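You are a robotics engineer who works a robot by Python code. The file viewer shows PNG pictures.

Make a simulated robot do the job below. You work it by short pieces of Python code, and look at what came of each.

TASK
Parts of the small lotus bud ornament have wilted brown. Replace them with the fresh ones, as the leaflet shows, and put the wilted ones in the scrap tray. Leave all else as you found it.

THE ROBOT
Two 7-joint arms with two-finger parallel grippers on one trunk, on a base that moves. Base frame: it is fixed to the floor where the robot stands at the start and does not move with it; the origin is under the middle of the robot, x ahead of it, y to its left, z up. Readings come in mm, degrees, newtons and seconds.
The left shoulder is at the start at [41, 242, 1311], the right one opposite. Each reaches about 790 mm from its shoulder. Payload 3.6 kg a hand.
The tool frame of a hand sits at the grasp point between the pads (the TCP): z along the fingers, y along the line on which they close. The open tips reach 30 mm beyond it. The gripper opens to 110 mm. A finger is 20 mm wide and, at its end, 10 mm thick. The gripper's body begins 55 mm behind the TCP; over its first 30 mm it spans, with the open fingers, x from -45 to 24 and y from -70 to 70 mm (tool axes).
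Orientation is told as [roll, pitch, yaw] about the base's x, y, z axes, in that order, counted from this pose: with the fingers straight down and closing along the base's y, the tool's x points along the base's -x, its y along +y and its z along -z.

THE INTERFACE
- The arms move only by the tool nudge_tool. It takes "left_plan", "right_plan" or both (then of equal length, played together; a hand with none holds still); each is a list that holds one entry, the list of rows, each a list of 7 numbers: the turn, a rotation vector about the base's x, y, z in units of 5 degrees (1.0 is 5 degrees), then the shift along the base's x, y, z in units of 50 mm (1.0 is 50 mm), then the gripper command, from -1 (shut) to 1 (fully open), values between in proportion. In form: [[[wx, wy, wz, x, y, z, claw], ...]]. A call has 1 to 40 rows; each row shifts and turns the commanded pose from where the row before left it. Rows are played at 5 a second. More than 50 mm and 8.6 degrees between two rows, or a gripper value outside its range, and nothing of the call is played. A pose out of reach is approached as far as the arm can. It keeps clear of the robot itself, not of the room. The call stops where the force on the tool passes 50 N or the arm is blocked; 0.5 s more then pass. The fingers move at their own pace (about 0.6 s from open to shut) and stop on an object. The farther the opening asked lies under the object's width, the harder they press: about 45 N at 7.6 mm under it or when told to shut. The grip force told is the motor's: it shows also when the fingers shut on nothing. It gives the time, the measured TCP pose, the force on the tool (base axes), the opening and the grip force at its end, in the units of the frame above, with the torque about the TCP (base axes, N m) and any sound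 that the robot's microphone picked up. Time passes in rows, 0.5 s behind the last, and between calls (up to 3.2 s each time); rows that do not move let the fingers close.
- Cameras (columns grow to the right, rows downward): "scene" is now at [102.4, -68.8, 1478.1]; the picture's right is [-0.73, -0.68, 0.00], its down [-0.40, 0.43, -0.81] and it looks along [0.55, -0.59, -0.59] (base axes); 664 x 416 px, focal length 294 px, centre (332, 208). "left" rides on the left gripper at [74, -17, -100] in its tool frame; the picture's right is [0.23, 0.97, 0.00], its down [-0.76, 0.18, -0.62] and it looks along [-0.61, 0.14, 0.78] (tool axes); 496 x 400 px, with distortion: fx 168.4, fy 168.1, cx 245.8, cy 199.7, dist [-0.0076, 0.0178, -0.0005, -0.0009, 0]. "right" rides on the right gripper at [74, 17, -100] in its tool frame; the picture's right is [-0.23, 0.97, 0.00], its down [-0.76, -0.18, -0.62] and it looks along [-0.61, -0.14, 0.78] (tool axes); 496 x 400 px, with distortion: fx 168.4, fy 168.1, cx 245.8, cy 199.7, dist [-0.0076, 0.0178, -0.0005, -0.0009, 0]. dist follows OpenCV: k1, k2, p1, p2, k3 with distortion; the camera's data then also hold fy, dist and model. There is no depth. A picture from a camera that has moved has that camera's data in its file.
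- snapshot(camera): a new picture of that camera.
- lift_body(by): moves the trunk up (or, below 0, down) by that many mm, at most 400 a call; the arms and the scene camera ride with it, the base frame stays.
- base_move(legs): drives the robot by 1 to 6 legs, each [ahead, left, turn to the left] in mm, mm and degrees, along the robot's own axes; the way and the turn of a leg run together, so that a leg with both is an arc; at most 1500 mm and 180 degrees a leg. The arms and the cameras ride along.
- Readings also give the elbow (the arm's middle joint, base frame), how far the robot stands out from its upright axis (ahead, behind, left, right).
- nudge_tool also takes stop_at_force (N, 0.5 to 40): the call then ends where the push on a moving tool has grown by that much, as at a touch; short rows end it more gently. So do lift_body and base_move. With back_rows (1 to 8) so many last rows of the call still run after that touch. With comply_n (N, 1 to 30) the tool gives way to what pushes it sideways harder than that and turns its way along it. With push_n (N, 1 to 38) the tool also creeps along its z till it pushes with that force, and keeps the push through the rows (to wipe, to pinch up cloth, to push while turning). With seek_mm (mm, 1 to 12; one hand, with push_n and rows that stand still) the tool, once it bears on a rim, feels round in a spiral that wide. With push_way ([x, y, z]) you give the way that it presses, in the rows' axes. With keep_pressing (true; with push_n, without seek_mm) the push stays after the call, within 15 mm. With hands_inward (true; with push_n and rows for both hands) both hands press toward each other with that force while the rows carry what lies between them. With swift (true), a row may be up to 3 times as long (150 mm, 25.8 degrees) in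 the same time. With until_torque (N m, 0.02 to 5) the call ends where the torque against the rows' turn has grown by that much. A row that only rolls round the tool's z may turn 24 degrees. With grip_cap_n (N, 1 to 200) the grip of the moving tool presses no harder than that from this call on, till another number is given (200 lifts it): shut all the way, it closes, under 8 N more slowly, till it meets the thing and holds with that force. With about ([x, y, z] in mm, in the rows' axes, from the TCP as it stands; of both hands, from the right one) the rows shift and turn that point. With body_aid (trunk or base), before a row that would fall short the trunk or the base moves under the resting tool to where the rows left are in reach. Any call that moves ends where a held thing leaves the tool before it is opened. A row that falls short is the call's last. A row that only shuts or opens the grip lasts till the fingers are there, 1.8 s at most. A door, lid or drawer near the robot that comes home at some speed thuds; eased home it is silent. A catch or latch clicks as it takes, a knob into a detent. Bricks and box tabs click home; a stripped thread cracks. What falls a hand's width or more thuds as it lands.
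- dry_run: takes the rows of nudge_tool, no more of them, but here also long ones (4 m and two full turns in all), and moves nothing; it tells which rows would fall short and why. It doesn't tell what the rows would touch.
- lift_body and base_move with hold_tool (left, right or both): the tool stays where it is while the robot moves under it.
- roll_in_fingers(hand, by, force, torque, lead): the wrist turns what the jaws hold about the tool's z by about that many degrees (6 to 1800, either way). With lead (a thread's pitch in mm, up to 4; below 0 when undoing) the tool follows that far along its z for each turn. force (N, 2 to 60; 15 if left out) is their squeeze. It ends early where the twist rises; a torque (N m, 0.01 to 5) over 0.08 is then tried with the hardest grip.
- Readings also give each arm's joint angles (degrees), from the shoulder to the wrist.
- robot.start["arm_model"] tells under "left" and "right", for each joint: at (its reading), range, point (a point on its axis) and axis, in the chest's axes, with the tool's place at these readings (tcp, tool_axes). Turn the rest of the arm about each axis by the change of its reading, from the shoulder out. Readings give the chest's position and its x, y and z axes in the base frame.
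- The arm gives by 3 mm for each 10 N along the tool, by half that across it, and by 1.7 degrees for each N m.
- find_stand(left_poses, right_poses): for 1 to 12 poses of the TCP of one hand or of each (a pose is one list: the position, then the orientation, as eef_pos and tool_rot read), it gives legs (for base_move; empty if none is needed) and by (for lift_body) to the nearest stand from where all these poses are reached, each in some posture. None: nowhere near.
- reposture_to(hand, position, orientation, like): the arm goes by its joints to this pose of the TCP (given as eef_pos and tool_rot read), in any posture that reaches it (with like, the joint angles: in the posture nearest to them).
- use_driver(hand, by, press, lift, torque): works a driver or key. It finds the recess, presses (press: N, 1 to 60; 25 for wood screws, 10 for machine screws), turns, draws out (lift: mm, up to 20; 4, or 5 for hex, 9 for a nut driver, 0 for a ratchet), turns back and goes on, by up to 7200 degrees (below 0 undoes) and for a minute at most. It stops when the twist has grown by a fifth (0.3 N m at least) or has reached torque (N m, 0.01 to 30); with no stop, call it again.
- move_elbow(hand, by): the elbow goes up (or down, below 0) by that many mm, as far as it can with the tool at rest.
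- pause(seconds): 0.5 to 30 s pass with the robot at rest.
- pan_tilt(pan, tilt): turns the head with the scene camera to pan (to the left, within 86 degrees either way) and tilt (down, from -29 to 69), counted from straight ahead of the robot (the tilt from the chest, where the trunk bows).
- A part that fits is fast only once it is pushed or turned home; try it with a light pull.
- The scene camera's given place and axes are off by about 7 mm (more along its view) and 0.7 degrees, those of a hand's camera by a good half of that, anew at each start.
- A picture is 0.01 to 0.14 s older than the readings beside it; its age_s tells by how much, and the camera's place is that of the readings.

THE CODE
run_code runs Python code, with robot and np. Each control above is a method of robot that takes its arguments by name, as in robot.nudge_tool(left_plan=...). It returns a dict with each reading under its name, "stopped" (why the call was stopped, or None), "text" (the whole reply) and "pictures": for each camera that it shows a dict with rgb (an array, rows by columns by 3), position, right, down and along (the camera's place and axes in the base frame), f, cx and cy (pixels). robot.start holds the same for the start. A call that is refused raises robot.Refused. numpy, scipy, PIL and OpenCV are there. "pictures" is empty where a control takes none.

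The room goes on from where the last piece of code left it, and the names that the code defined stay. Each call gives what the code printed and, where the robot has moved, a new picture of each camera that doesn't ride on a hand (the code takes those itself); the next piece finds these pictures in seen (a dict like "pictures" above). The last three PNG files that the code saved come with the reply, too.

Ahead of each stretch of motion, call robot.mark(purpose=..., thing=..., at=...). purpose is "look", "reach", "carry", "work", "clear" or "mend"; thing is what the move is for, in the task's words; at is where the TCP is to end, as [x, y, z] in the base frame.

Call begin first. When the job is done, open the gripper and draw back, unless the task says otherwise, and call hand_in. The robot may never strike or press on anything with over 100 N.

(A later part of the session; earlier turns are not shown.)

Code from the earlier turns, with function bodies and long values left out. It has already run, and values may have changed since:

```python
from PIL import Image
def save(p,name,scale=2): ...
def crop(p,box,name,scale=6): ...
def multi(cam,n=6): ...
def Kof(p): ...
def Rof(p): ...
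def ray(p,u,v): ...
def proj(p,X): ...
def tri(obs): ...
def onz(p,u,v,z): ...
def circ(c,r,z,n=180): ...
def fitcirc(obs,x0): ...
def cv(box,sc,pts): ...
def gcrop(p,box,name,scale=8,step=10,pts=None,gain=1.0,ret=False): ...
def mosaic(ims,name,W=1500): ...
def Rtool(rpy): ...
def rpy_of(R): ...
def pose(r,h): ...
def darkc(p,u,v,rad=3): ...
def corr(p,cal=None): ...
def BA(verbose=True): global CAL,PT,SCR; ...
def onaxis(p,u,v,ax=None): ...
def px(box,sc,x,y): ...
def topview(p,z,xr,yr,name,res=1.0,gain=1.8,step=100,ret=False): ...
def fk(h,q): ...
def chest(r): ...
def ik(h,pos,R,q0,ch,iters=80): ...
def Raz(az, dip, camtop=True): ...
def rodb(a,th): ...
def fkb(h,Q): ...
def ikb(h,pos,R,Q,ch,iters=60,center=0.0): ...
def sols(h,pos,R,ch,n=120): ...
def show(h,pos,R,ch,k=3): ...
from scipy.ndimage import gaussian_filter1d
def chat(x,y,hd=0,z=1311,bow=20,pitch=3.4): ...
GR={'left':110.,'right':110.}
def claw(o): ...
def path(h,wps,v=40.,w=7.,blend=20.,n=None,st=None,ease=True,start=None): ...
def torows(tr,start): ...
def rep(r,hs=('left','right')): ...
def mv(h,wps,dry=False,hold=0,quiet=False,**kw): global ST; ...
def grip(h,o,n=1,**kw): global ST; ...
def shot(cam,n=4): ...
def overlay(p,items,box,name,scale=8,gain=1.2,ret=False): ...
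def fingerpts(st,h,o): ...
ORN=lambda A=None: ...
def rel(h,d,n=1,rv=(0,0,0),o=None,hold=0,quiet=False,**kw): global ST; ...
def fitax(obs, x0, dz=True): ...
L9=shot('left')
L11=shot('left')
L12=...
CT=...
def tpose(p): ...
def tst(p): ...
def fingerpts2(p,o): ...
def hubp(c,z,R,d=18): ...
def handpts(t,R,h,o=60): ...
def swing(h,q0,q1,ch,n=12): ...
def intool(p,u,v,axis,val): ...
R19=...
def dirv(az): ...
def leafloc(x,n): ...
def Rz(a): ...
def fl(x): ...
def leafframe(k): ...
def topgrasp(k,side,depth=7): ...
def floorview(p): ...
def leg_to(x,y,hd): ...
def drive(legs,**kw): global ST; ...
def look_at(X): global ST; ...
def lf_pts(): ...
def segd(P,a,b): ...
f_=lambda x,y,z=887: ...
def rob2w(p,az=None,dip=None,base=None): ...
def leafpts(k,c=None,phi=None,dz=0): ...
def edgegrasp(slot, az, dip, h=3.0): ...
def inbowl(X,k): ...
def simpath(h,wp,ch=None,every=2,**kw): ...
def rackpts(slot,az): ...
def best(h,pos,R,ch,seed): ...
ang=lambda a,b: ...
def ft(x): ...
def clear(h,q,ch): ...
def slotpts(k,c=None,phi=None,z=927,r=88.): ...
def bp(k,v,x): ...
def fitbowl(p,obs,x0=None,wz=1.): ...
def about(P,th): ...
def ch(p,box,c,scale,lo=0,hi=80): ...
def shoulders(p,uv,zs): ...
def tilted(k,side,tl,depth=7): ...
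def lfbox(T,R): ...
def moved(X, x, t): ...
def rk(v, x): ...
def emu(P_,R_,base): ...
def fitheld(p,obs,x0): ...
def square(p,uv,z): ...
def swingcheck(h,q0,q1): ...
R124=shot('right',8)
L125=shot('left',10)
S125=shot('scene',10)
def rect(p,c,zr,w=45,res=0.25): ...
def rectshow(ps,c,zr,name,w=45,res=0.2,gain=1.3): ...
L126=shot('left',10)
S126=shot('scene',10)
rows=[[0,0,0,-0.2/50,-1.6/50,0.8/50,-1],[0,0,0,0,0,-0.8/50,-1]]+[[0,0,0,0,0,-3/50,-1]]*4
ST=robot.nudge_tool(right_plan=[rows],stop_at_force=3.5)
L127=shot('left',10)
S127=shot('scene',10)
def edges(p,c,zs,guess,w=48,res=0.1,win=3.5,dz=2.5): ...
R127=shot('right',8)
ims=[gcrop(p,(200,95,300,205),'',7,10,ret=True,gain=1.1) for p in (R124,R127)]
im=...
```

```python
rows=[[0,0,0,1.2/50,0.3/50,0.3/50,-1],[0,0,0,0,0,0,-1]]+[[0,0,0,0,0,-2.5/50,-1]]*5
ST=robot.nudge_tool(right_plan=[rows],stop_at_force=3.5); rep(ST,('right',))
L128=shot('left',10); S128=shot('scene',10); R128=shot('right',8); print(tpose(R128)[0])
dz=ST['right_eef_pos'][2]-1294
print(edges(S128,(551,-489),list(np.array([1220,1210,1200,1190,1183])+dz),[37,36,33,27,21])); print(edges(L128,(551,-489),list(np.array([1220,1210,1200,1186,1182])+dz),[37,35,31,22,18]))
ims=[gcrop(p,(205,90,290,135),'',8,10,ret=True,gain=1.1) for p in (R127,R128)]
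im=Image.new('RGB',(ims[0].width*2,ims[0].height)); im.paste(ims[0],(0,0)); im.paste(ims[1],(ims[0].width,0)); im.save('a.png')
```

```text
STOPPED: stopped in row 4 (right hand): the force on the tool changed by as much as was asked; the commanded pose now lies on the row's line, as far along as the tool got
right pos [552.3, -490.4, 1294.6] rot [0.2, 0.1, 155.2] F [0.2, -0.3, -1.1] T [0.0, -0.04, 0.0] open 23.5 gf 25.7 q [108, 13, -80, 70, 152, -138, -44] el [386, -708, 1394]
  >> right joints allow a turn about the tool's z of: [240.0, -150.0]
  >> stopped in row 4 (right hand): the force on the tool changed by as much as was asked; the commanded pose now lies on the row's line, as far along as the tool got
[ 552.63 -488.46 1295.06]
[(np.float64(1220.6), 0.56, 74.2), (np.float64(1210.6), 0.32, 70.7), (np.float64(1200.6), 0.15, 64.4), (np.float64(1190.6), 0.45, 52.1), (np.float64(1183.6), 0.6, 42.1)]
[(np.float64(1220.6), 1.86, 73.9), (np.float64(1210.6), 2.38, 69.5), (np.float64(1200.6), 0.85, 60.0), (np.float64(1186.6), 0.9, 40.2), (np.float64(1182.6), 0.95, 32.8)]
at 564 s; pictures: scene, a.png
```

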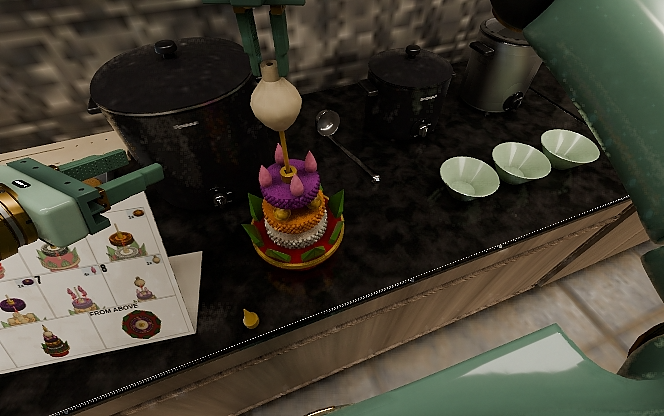

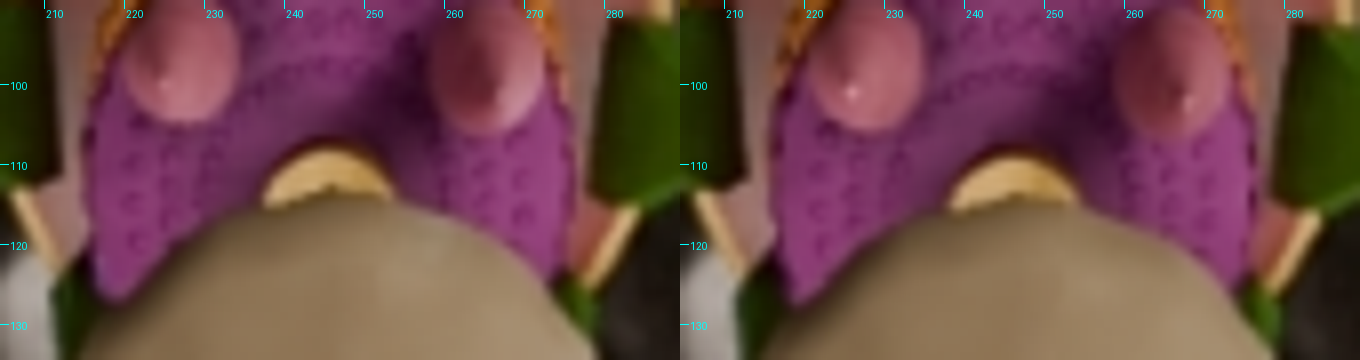

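```python
def ft(n=3,s=0.5):
    global ST
    F=[];T=[]
    for i in range(n):
        ST=robot.pause(seconds=s); F.append(ST['right_force']); T.append(ST['right_wrist_torque'])
    return np.array(F),np.array(T)
robot.mark(purpose='work',thing='white lotus bud onto the rod',at=[551,-489,1198])
F0,T0=ft(1,1.0); print(ST['text'].split('\n')[11:14],F0,T0)
rows=[[0,0,0,0,0,-1.3/50,-1]]*2+[[0,0,0,0,0,0,-1]]*6
ST=robot.nudge_tool(right_plan=[rows]); rep(ST,('right',)); print([l for l in ST['text'].split('\n') if 'mean' in l])
```

```text
['right_tool_rot: [0.2, 0.1, 155.2]', 'right_force: [0.2, 0.8, -0.8]', 'right_mean force: [0.05, -0.1, -2.17]'] [[ 0.2  0.8 -0.8]] [[0.01 0.   0.01]]
right pos [551.7, -490.5, 1291.5] rot [0.2, 0.1, 155.2] F [0.0, -0.2, -2.5] T [0.02, 0.0, -0.03] open 23.5 gf 25.4 q [108, 13, -80, 70, 151, -138, -44] el [386, -711, 1391]
  >> right joints allow a turn about the tool's z of: [240.0, -150.0]
['left_mean force: [-0.07, -0.19, -0.24]', 'right_mean force: [0.11, -0.04, -2.07]']
at 567 s; pictures: scene
```

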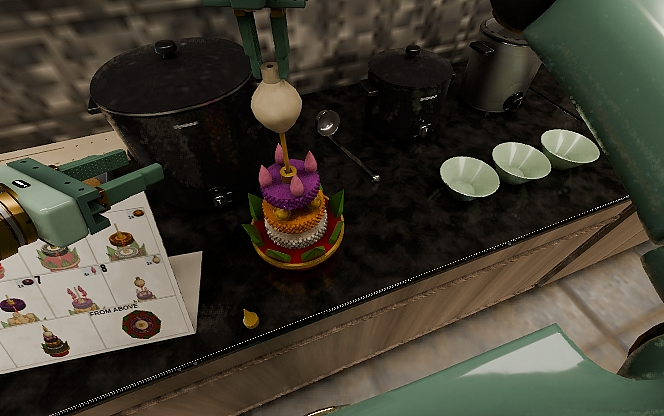

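```python
robot.mark(purpose='carry',thing='white lotus bud onto the rod',at=[551,-489,1198])
rows=[[0,0,0,0,0,-4/50,-1]]*2+[[0,0,0,0,0,-10/50,-1]]*8+[[0,0,0,0,0,-4/50,-1]]*3
ST=robot.nudge_tool(right_plan=[rows],stop_at_force=6,comply_n=1.5); rep(ST,('right',))
L129=shot('left',6); S129=shot('scene',6)
rectshow([S129,L129],(551,-489),(1060,1300),'a.png',w=60,res=0.22)
```

```text
STOPPED: stopped in row 13 (right hand): the force on the tool changed by as much as was asked; the commanded pose now lies on the row's line, as far along as the tool got
right pos [553.0, -490.5, 1200.3] rot [0.2, 0.0, 155.2] F [0.2, 0.0, -1.4] T [0.0, -0.03, 0.03] open 22.9 gf 28.0 q [95, 16, -78, 79, 136, -130, -46] el [396, -725, 1324]
  >> right joints allow a turn about the tool's z of: [260.0, -150.0]
  >> stopped in row 13 (right hand): the force on the tool changed by as much as was asked; the commanded pose now lies on the row's line, as far along as the tool got
right = [-0.13 -0.99  0.  ]
right = [-0.94 -0.35  0.  ]
at 572 s; pictures: scene, a.png
```

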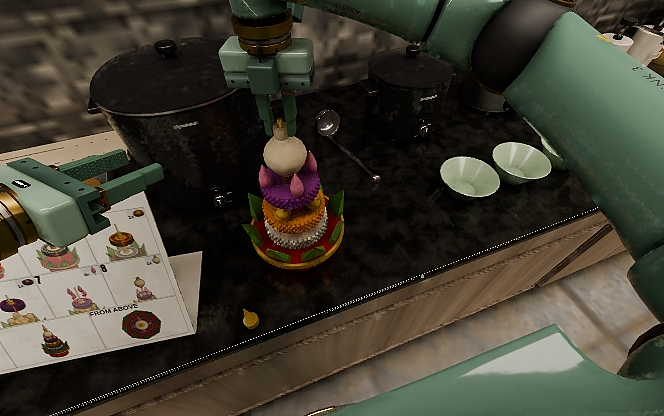

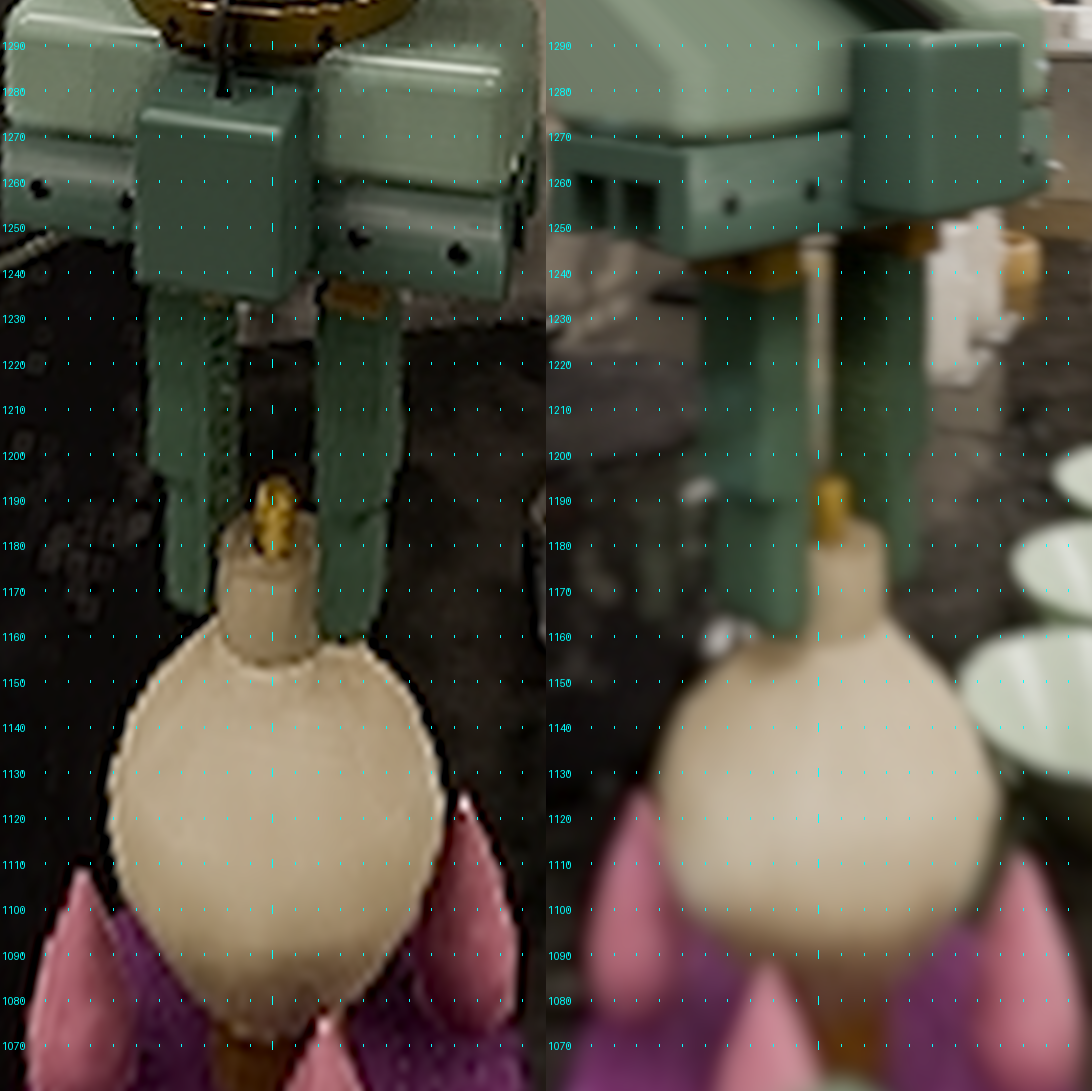

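```python
GF=np.array([400.3,-347.8,885.]); RF=Raz(5,90); PREF=GF+[0,0,70]
PR,RR=np.array([495,-725,1205.]),Raz(40,20)
P0=pose(ST,'right')[0]
wpR=[(P0+[0,0,50],None,40),((520,-620,1240),Raz(5,60),40),(PR,RR,40)]
wpL=[((445,-310,1130),Raz(-20,55),50),(PREF+[0,0,60],RF,46),(PREF,RF,46)]
simpath('right',wpR,blend=14); mv('right',wpR,dry=True,blend=14)
simpath('left',wpL); mv('left',wpL+[(GF,RF,46)],dry=True)
mv('left',wpL+[(GF,RF,46),((402,-350,1100),RF,46),((450,-400,1240),RF,46),((551,-489,1245),RF,46),((551,-489,1215),RF,46)],dry=True,v=49,blend=8)
ims=[gcrop(p,(200,110,300,220),'',4.6,10,ret=True,gain=1.2) for p in (L9,L11,L12)]
im=Image.new('RGB',(ims[0].width*3,ims[0].height))
for i,x in enumerate(ims): im.paste(x,(i*x.width,0))
im.save('a.png')
```

```text
[ 553. -491. 1219.] [98, 16, -78, 77, 139, -131, -46] [0.] {'lf': [541, 374, 254, 205], 'rod': [208, 124, 79, 41], 'el': [395, -722, 1339]}
[ 547. -515. 1248.] [100, 21, -76, 85, 139, -133, -48] [0.] {'lf': [572, 411, 289, 239], 'rod': [241, 155, 108, 28], 'el': [387, -749, 1352]}
[ 536. -555. 1245.] [96, 30, -70, 100, 129, -133, -55] [0.] {'lf': [606, 437, 325, 275], 'rod': [250, 165, 106, 33], 'el': [370, -798, 1328]}
[ 526. -596. 1242.] [88, 39, -62, 113, 120, -131, -66] [0.] {'lf': [631, 468, 362, 313], 'rod': [266, 187, 117, 71], 'el': [345, -842, 1296]}
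[ 517. -631. 1236.] [74, 48, -49, 124, 107, -124, -83] [0.] {'lf': [646, 503, 394, 345], 'rod': [290, 215, 140, 101], 'el': [307, -880, 1252]}
[ 511. -657. 1228.] [56, 55, -33, 130, 94, -105, -107] [0.] {'lf': [650, 539, 417, 367], 'rod': [318, 242, 167, 125], 'el': [253, -910, 1211]}
[ 505. -684. 1219.] [34, 63, -15, 132, 87, -80, -132] [0.] {'lf': [650, 576, 441, 390], 'rod': [351, 274, 199, 150], 'el': [186, -937, 1194]}
[ 498. -711. 1210.] [9, 66, 5, 129, 91, -56, -163] [0.] {'lf': [650, 614, 466, 416], 'rod': [386, 307, 235, 178], 'el': [127, -947, 1185]}
[ 495. -725. 1205.] [8, 45, 17, 126, 102, -75, -172] [29.] {'lf': [650, 635, 479, 430], 'rod': [406, 325, 256, 193], 'el': [132, -888, 1096]}
17 rows: every row is in reach
[ 482. -286. 1188.] [124, 58, -133, 140, 23, -39, -78] [0.] {'lf': [433, 271, 113, 65], 'rod': [379, 297, 230, 168], 'el': [262, 75, 1384]}
[ 468. -295. 1165.] [128, 48, -135, 142, 41, -52, -70] [0.] {'lf': [429, 281, 114, 65], 'rod': [357, 282, 211, 164], 'el': [292, 38, 1417]}
[ 453. -305. 1143.] [130, 36, -134, 141, 58, -58, -63] [0.] {'lf': [429, 281, 119, 69], 'rod': [331, 266, 194, 163], 'el': [319, -12, 1448]}
[ 439. -315. 1114.] [129, 26, -134, 136, 73, -59, -59] [0.] {'lf': [423, 272, 123, 73], 'rod': [300, 248, 179, 164], 'el': [340, -60, 1460]}
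[ 425. -327. 1078.] [125, 20, -134, 130, 85, -56, -59] [0.] {'lf': [402, 251, 126, 78], 'rod': [266, 233, 165, 162], 'el': [360, -95, 1450]}
[ 411. -339. 1042.] [120, 14, -135, 123, 98, -54, -62] [0.] {'lf': [373, 226, 131, 85], 'rod': [231, 217, 152, 149], 'el': [377, -123, 1428]}
[ 401. -347.  996.] [112, 11, -136, 115, 105, -52, -65] [0.] {'lf': [330, 198, 129, 84], 'rod': [207, 207, 145, 142], 'el': [393, -142, 1389]}
[ 400. -348.  955.] [107, 9, -138, 111, 99, -50, -63] [0.] {'lf': [298, 181, 120, 76], 'rod': [207, 207, 144, 141], 'el': [401, -151, 1357]}
18 rows: every row is in reach
28 rows: left hand would fall short: row 25, 26, 27 (row 25: the arm would meet the other arm; short by 12.0 mm and 0.0 degrees; the last pose is in reach with the trunk moved by -200.0 mm; with body_aid the robot looks for a place from which the rows are in reach)
at 572 s; pictures: scene, a.png
```

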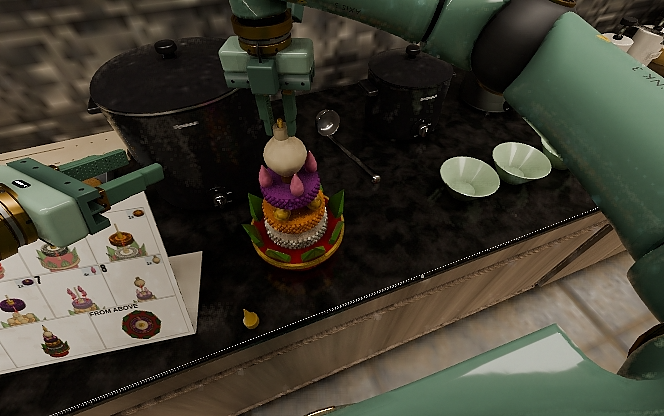

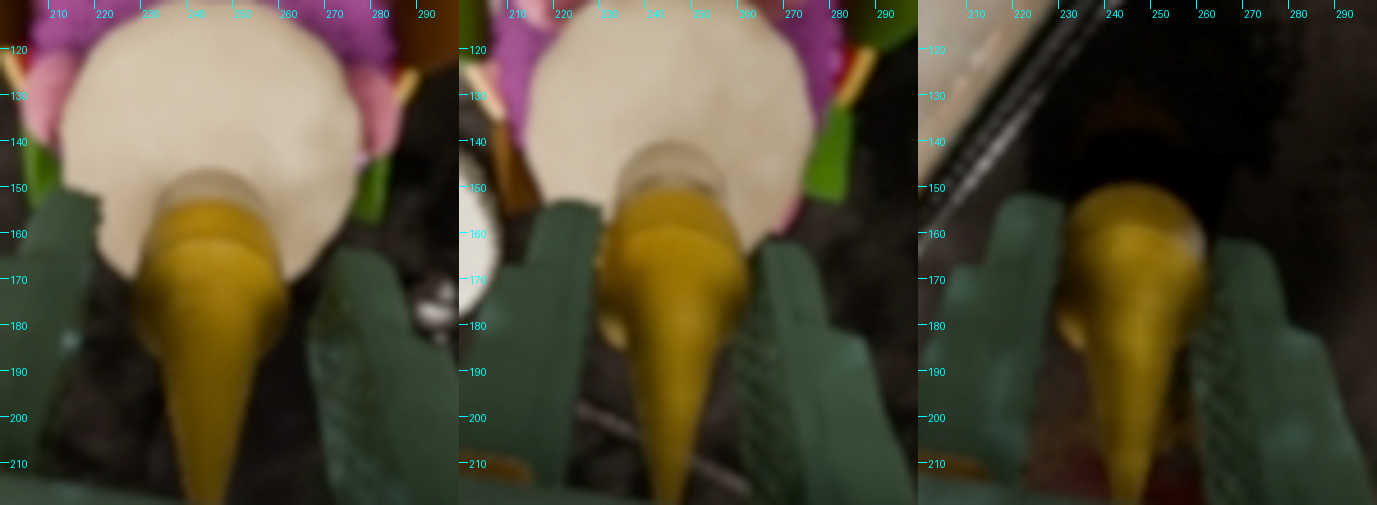

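```python
def pix(h,P_,R_,X):
    c,Rc=CT[h]; v=Rc@(R_.T@(np.array(X,float)-P_)-c); return (np.array([245.8,199.7])+168.4*v[:2]/v[2]).round(),round(v[2])
for az,dip in ((25,25),(30,20),(35,15),(20,15)):
    print(az,dip,[pix('right',np.array([500,-705,1205.]),Raz(az,dip),(551,-489,z)) for z in (1194,1250)])
PR,RR=np.array([500,-705,1205.]),Raz(30,20)
wpR=[(P0+[0,0,52],None,40),((520,-620,1240),Raz(0,60),40),(PR,RR,40)]
r=mv('right',wpR,dry=True,blend=14); assert 'every row is in reach' in r['text']
trR,sR=path('right',wpR,blend=14); trL,sL=path('left',wpL); n=max(len(trR),len(trL))
GR['right']=40
trR,sR=path('right',wpR,blend=14,n=n); trL,sL=path('left',wpL,n=n)
r=robot.dry_run(left_plan=[torows(trL,sL)],right_plan=[torows(trR,sR)]); print(n,r['text']); assert 'every row is in reach' in r['text']
robot.mark(purpose='clear',thing='white lotus bud',at=PR.tolist())
grip('right',40)
R130=shot('right',6)
robot.mark(purpose='reach',thing='gold finial',at=GF.tolist())
ST=robot.nudge_tool(left_plan=[torows(trL,sL)],right_plan=[torows(trR,sR)]); GR['left']=46; rep(ST)
L131=shot('left',8); R131=shot('right',8); S131=shot('scene',8); print(tpose(L131)[0])
overlay(L131,[circ(GF,14,851),circ(GF,14,868),circ(GF,0.3,922,3),fingerpts2(L131,46)],(195,110,305,210),'a.png',9)
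rectshow([S131,R131],(551,-489),(1060,1220),'b.png',w=55,res=0.18)
```

```text
25 25 [(array([108., 132.]), 221), (array([57., 89.]), 172)]
30 20 [(array([127., 131.]), 237), (array([87., 89.]), 190)]
35 15 [(array([145., 132.]), 253), (array([114.,  91.]), 209)]
20 15 [(array([111., 156.]), 232), (array([ 68., 117.]), 188)]
16 rows: every row is in reach
16 every row is in reach
right pos [552.1, -490.8, 1198.9] rot [0.2, 0.0, 155.2] F [-1.0, -0.5, 0.4] T [0.02, 0.02, 0.03] open 39.7 gf 0.1 q [95, 16, -78, 79, 136, -130, -46] el [393, -723, 1325]
  >> right joints allow a turn about the tool's z of: [260.0, -150.0]
left pos [399.1, -347.2, 956.1] rot [0.0, 0.2, -175.2] F [0.1, 0.3, 0.0] T [0.0, 0.04, 0.04] open 46.6 gf 0.1 q [102, 16, -130, 113, 98, -62, -61] el [399, -124, 1322]
right pos [499.1, -703.4, 1205.6] rot [0.5, 70.0, -149.5] F [0.9, -0.7, 0.4] T [-0.01, -0.01, 0.0] open 39.7 gf 0.0 q [7, 84, -8, 134, 57, -29, -137] el [119, -972, 1271]
  >> left joints allow a turn about the tool's z of: [110.0, -240.0]
  >> right joints allow a turn about the tool's z of: [330.0, -40.0]
[ 400.27 -346.99  955.51]
right = [-0.13 -0.99  0.  ]
right = [ 0.93 -0.37  0.  ]
at 576 s; pictures: scene, a.png, b.png
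```

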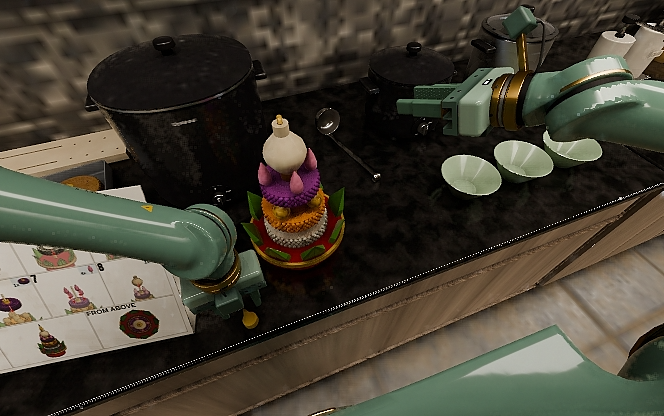

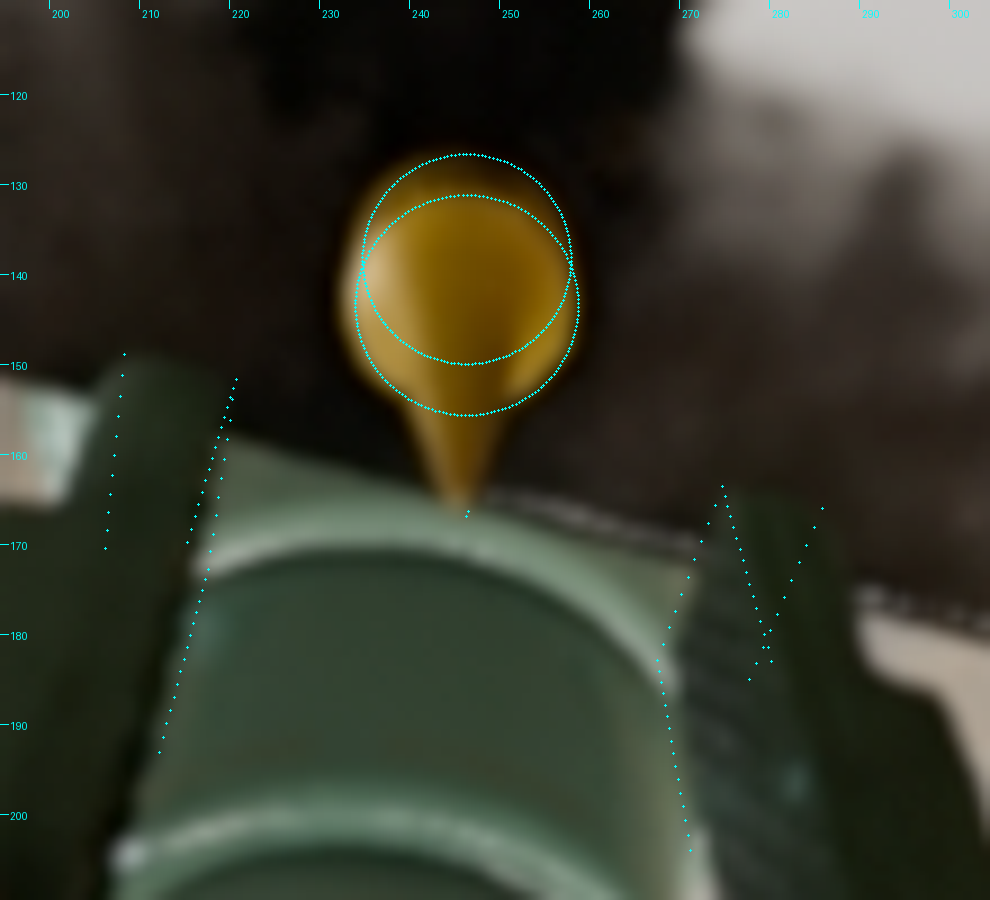

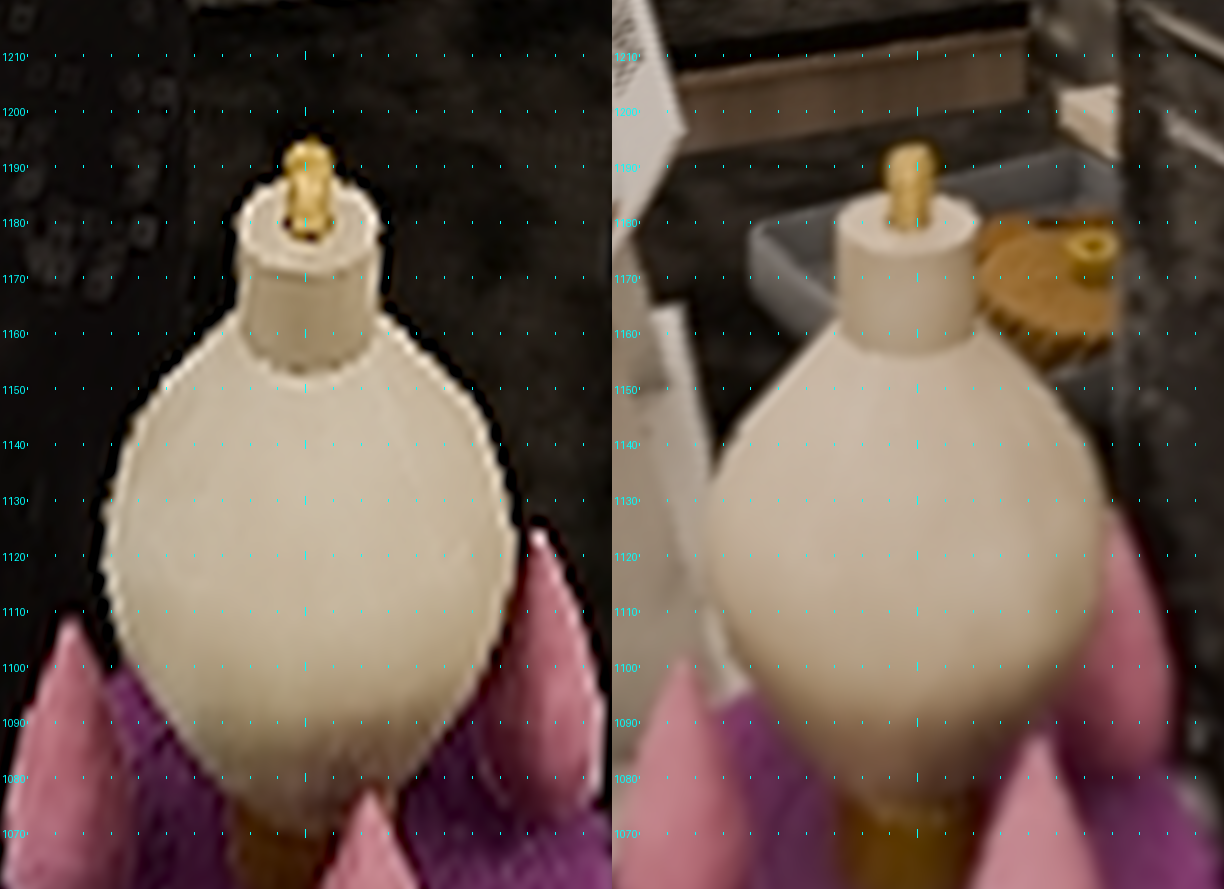

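```python
pc=corr(L131); cf=onz(pc,245.4,142.8,868); print(cf)
GF=np.array([cf[0],cf[1],884.5])
mv('left',[(GF+[0,0,25],RF,44),(GF,RF,42)],v=22,start=tpose(L131),blend=0) if 0 else mv('left',[(GF,RF,42)],v=18,start=tpose(L131),stop_at_force=6)
assert not ST['stopped']
grip('left',0,grip_cap_n=25)
L132=shot('left',6); FIN_P2=pose(ST,'left'); print(tpose(L132)[0])
robot.mark(purpose='carry',thing='gold finial onto the rod',at=[551,-489,1216])
rel('left',[0,0,30],n=2)
L133=shot('left',6)
ims=[overlay(p,[circ(tpose(p)[0],14,tpose(p)[0][2]-33.5,60),circ(tpose(p)[0],14,tpose(p)[0][2]-16.5,60)],(210,135,285,225),'',8,ret=True) for p in (L132,L133)]
im=Image.new('RGB',(ims[0].width*2,ims[0].height)); im.paste(ims[0],(0,0)); im.paste(ims[1],(ims[0].width,0)); im.save('a.png')
wp=[((405,-355,1080),RF,None),((450,-400,1235),RF,None),((551,-489,1246),RF,None),((551,-489,1238),RF,None)]
simpath('left',wp); mv('left',wp+[((551,-489,1214),RF,None)],dry=True)
```

```text
[ 401.26 -346.29  868.  ]
left pos [401.3, -347.5, 885.4] rot [-0.3, -0.2, -174.9] F [0.0, 0.8, 0.9] T [-0.01, 0.0, 0.01] open 42.7 gf 0.1 q [88, 16, -127, 104, 90, -64, -62] el [397, -121, 1252]
  >> left joints allow a turn about the tool's z of: [110.0, -230.0]
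   err [ 0.  -1.2  0.9] [0.3 0.2 0.1]
left pos [400.9, -347.6, 885.3] rot [0.0, 0.1, -175.0] F [-0.6, 0.2, 1.5] T [0.03, -0.01, -0.01] open 27.3 gf 21.9 q [88, 16, -128, 104, 89, -64, -62] el [398, -119, 1251]
  >> left joints allow a turn about the tool's z of: [110.0, -230.0]
[ 401.77 -348.12  884.09]
left pos [400.8, -347.2, 913.9] rot [0.0, 0.1, -175.0] F [0.3, -0.1, -0.8] T [-0.01, -0.02, -0.01] open 27.1 gf 21.6 q [92, 17, -126, 108, 93, -66, -61] el [398, -112, 1272]
  >> left joints allow a turn about the tool's z of: [110.0, -230.0]
[ 402. -350.  971.] [100, 19, -124, 113, 101, -69, -60] [0.] {'lf': [271, 183, 124, 79], 'rod': [204, 204, 142, 139], 'el': [398, -105, 1315]}
[ 404. -354. 1046.] [110, 21, -120, 118, 114, -73, -62] [0.] {'lf': [320, 221, 146, 100], 'rod': [204, 200, 138, 135], 'el': [388, -97, 1370]}
[ 416. -366. 1119.] [118, 20, -115, 115, 128, -79, -66] [0.] {'lf': [364, 266, 171, 131], 'rod': [215, 184, 121, 118], 'el': [374, -100, 1414]}
[ 437. -387. 1189.] [125, 17, -111, 106, 142, -87, -70] [0.] {'lf': [398, 319, 194, 154], 'rod': [240, 180, 106, 103], 'el': [362, -116, 1449]}
[ 470. -417. 1236.] [127, 11, -108, 91, 152, -95, -74] [0.] {'lf': [408, 355, 220, 172], 'rod': [256, 178, 110, 76], 'el': [360, -152, 1462]}
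[ 526. -467. 1243.] [122, -2, -108, 66, 156, -103, -80] [0.] {'lf': [378, 352, 247, 196], 'rod': [240, 152, 103, 27], 'el': [372, -222, 1439]}
[ 551. -489. 1238.] [118, -9, -109, 51, 157, -108, -84] [0.] {'lf': [358, 343, 261, 211], 'rod': [233, 143, 98, 43], 'el': [373, -261, 1418]}
15 rows: every row is in reach
at 582 s; pictures: scene, a.png
```

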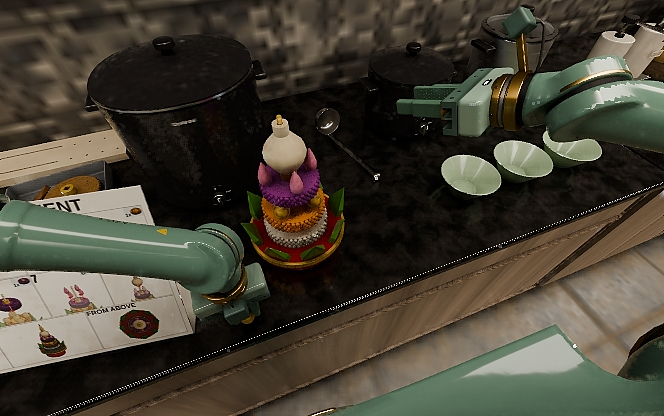

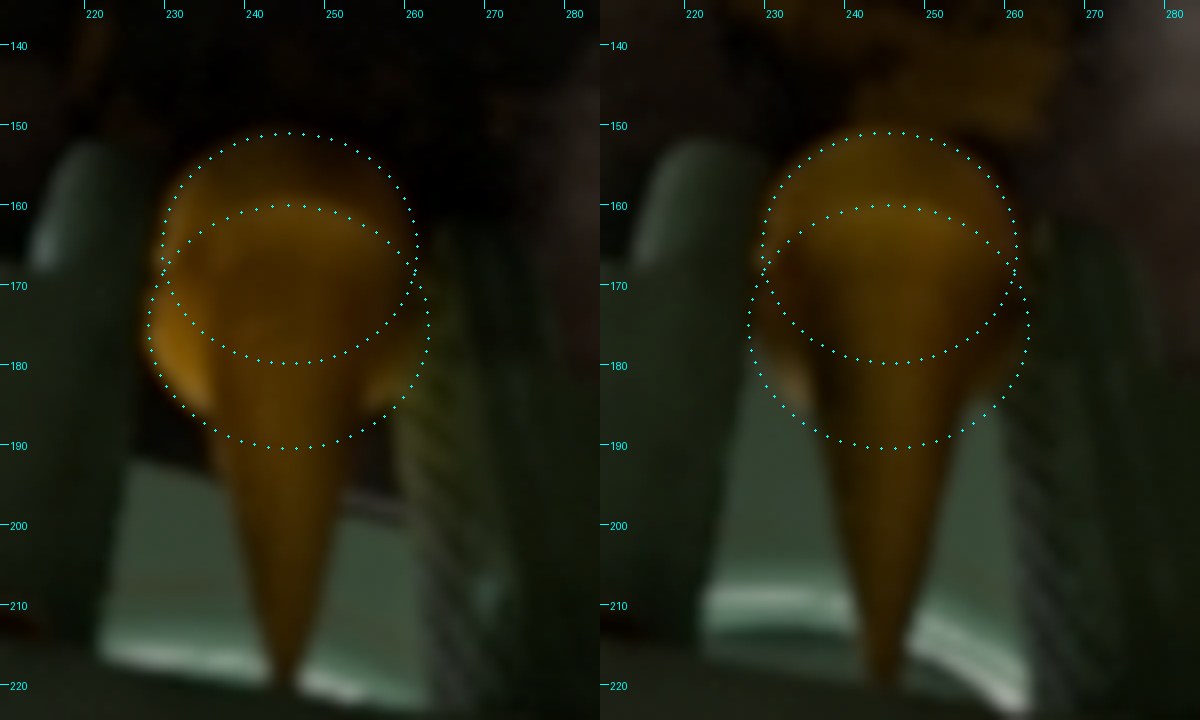

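```python
wp=[((405,-355,1080),RF,None),((450,-400,1240),RF,None),((545,-484,1256),RF,None),((551,-489.3,1237),RF,None)]
mv('left',wp,blend=14,hold=1)
L134=shot('left',8); R134=shot('right',10); S134=shot('scene',10); print(tpose(L134)[0])
rectshow([S134,R134],(551,-489),(1150,1265),'b.png',w=36,res=0.12)
t=tpose(L134)[0]
overlay(L134,[circ(t,14,t[2]-34,60),circ(t,12,1183,60)],(205,115,290,205),'a.png',9)
```

```text
left pos [551.1, -489.2, 1239.1] rot [0.0, 0.0, -175.0] F [0.3, -0.4, -2.8] T [0.04, -0.02, 0.03] open 27.1 gf 21.6 q [113, -8, -100, 51, 150, -113, -79] el [380, -257, 1406]
  >> left joints allow a turn about the tool's z of: [120.0, -260.0]
   err [0.1 0.1 2.1] [-0.  0.  0.]
[ 549.85 -489.94 1239.76]
right = [-0.13 -0.99  0.  ]
right = [ 0.93 -0.37  0.  ]
at 585 s; pictures: scene, b.png, a.png
```

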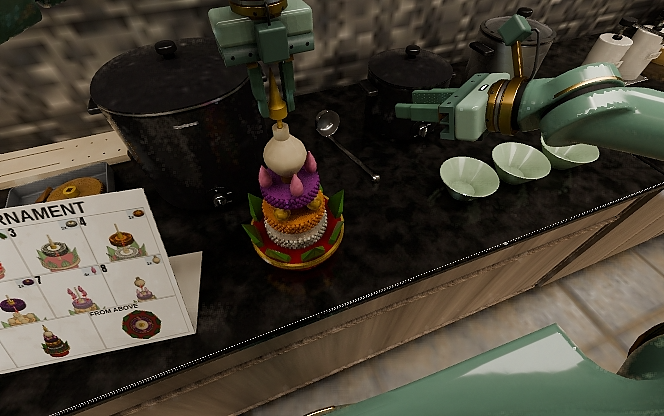

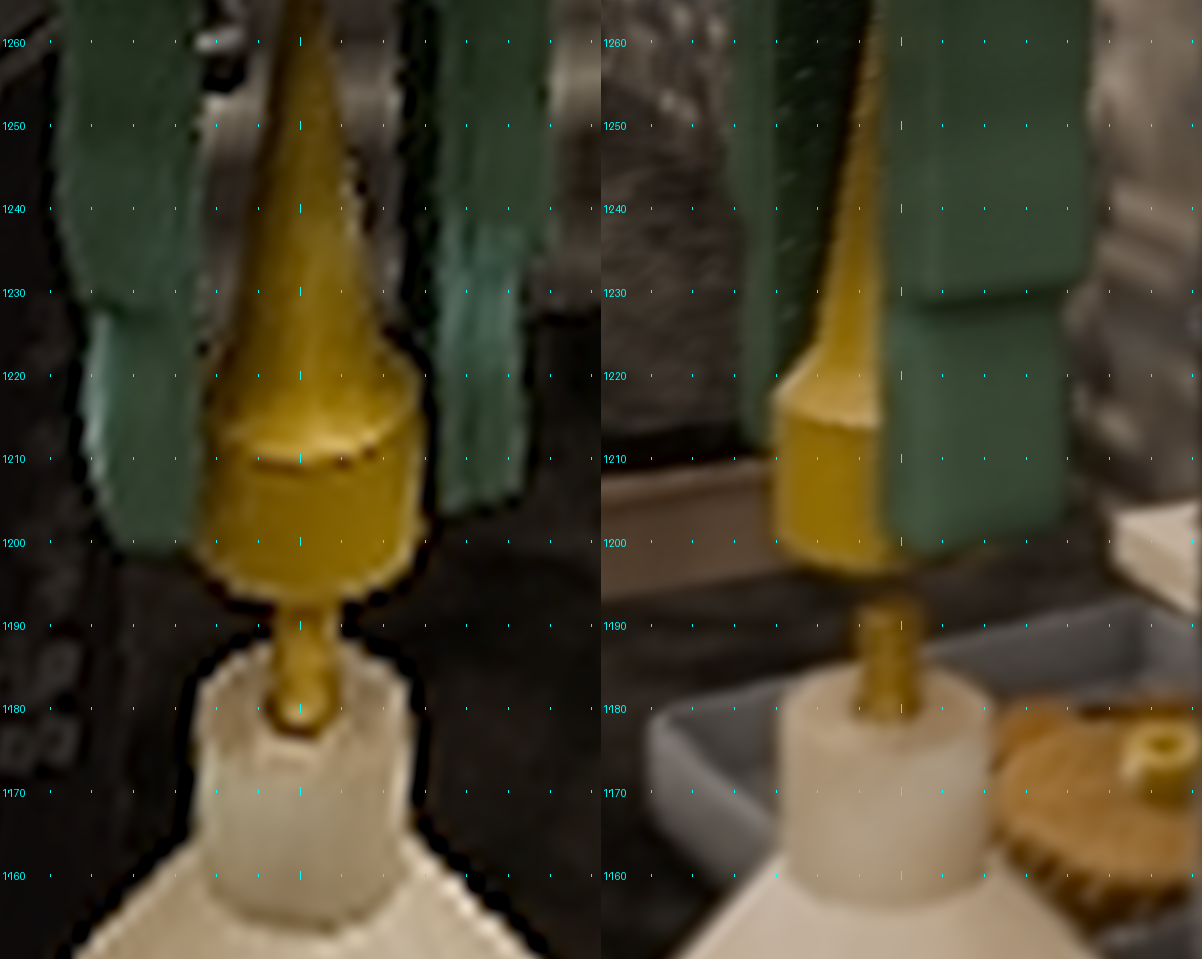

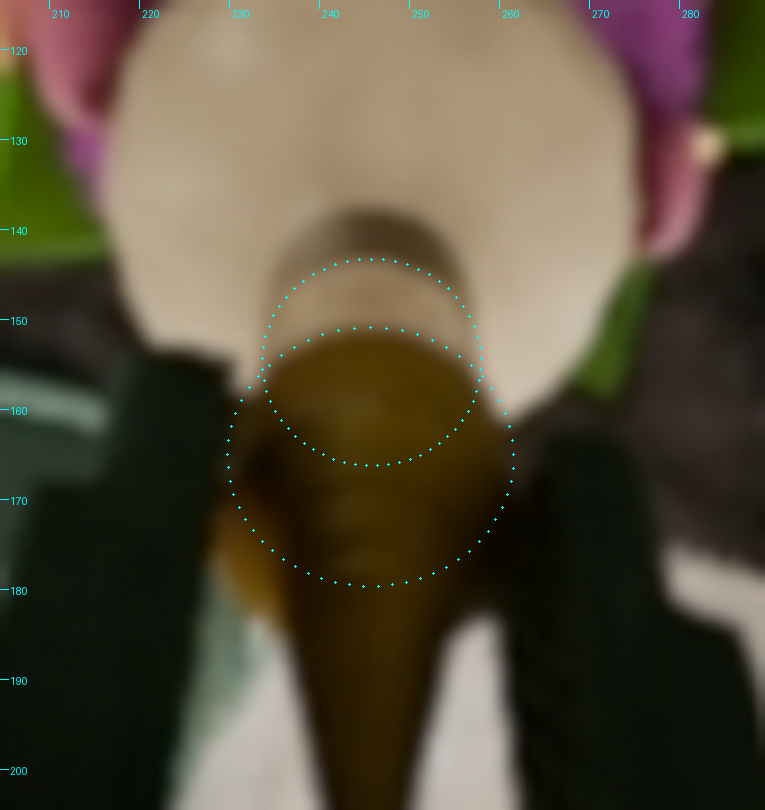

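```python
rows=[[0,0,0,0,0.2/50,-3/50,-1]]+[[0,0,0,0,0,-2.5/50,-1]]*8
ST=robot.nudge_tool(left_plan=[rows],stop_at_force=4); rep(ST,('left',))
L135=shot('left',8); R135=shot('right',10); S135=shot('scene',10); print(tpose(L135)[0])
rectshow([S135,R135],(551,-489),(1150,1265),'b.png',w=36,res=0.12)
```

```text
STOPPED: stopped in row 6 (left hand): the force on the tool changed by as much as was asked; the commanded pose now lies on the row's line, as far along as the tool got
left pos [549.8, -489.3, 1229.5] rot [0.0, 0.1, -175.0] F [0.6, -0.6, -1.0] T [-0.02, -0.02, 0.02] open 27.1 gf 21.4 q [109, -8, -95, 53, 145, -115, -76] el [382, -254, 1390]
  >> left joints allow a turn about the tool's z of: [120.0, -260.0]
  >> stopped in row 6 (left hand): the force on the tool changed by as much as was asked; the commanded pose now lies on the row's line, as far along as the tool got
[ 549.91 -489.11 1228.81]
right = [-0.13 -0.99  0.  ]
right = [ 0.93 -0.37  0.  ]
at 586 s; pictures: scene, b.png
```

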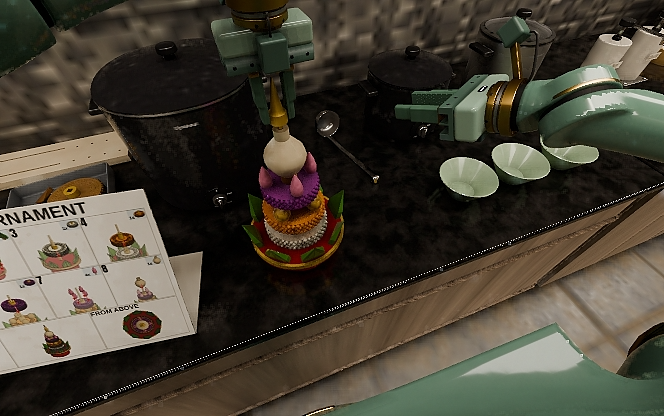

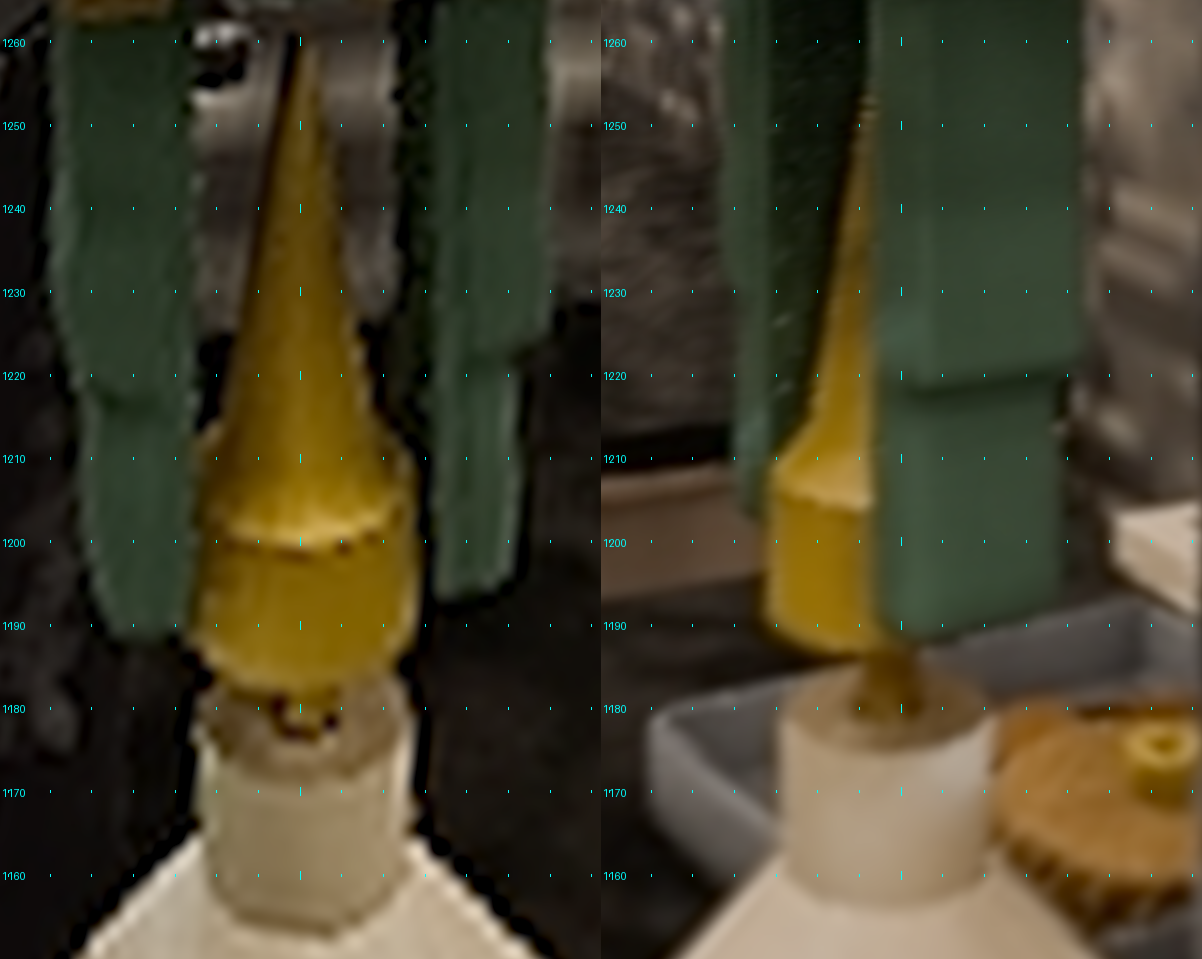

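```python
robot.mark(purpose='work',thing='gold finial (screw on)',at=[550.5,-489.8,1217])
rows=[[0,0,0,0.6/50,-0.6/50,0,-1]]+[[0,0,0,0,0,0,-1]]*6
ST=robot.nudge_tool(left_plan=[rows],push_n=3); rep(ST,('left',)); print([l for l in ST['text'].split('\n') if 'mean' in l])
L136=shot('left',8); R136=shot('right',10); S136=shot('scene',10); print(tpose(L136)[0])
rectshow([S136,R136],(551,-489),(1150,1265),'b.png',w=36,res=0.12)
```

```text
left pos [551.4, -489.0, 1222.2] rot [0.0, 0.1, -175.0] F [-1.2, 0.4, -0.5] T [0.03, 0.02, -0.02] open 27.1 gf 21.5 q [108, -8, -95, 53, 144, -114, -76] el [386, -252, 1385]
  >> left joints allow a turn about the tool's z of: [120.0, -260.0]
['left_mean force: [0.02, -0.13, -1.12]', 'right_mean force: [-0.05, 0.19, 0.27]']
[ 551.19 -489.1  1221.57]
right = [-0.13 -0.99  0.  ]
right = [ 0.93 -0.37  0.  ]
at 588 s; pictures: scene, b.png
```

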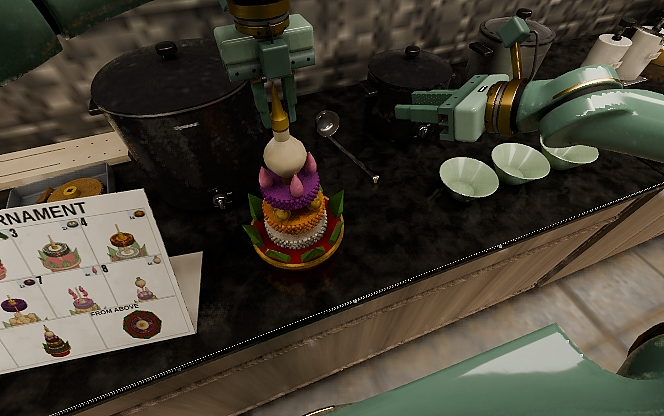

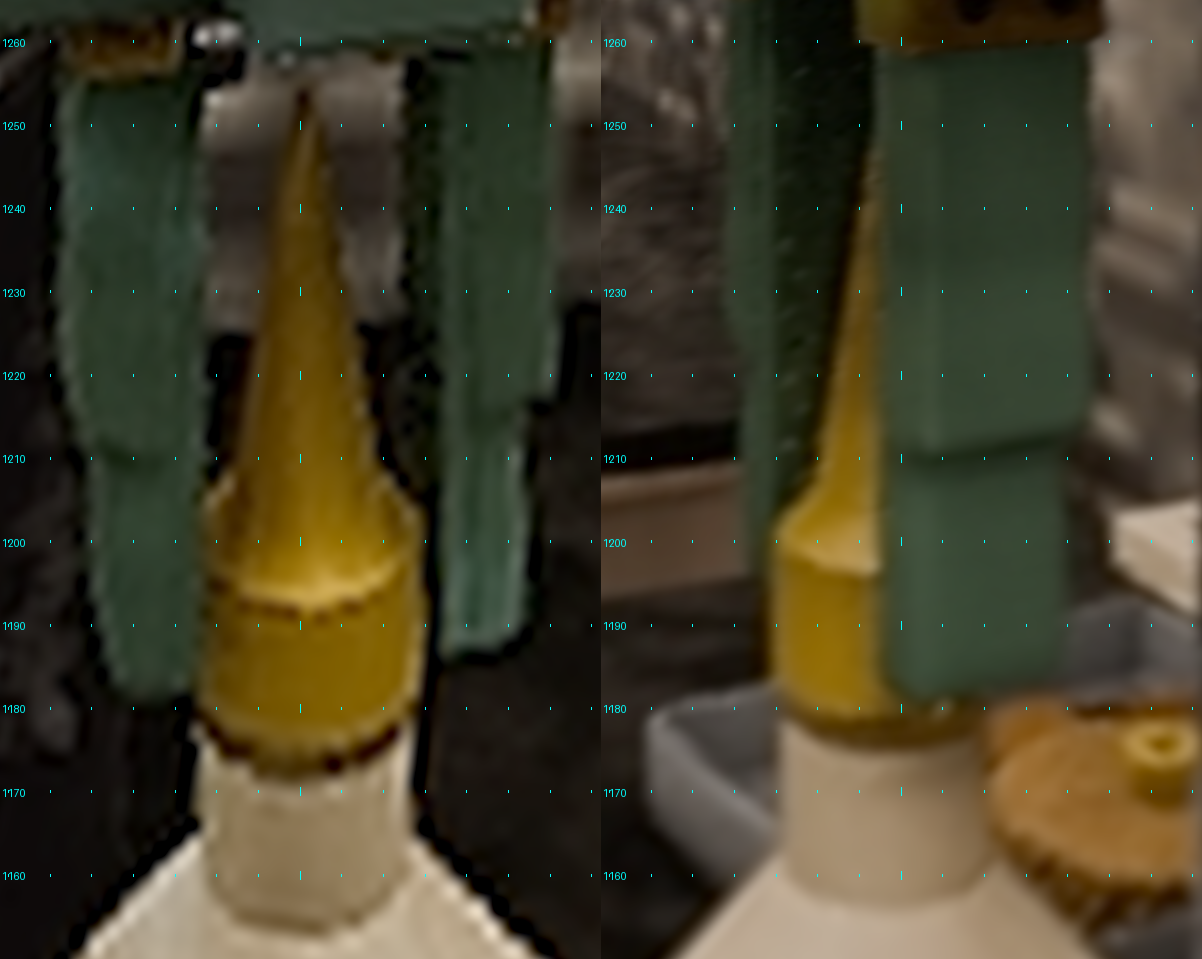

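```python
rows=[[0,0,0,0,0,0,-1]]*2+[[0,0,-15/5,0,0,0,-1]]*7
ST=robot.nudge_tool(left_plan=[rows],push_n=4,until_torque=0.15) if 0 else robot.nudge_tool(left_plan=[rows],push_n=4); rep(ST,('left',))
L137=shot('left',8); R137=shot('right',10); S137=shot('scene',10); print(tpose(L137)[0])
rectshow([S137,R137],(551,-489),(1150,1265),'b.png',w=36,res=0.12)
```

```text
left pos [550.2, -489.5, 1221.6] rot [0.0, -0.1, 79.9] F [-2.5, -2.2, 3.0] T [-0.04, 0.02, 0.03] open 27.1 gf 21.8 q [95, -9, -70, 53, 131, -137, -167] el [395, -262, 1329]
  >> left joints allow a turn about the tool's z of: [20.0, -360.0]
[ 550.23 -490.49 1221.27]
right = [-0.12 -0.99  0.  ]
right = [ 0.93 -0.37  0.  ]
at 591 s; pictures: scene, b.png
```

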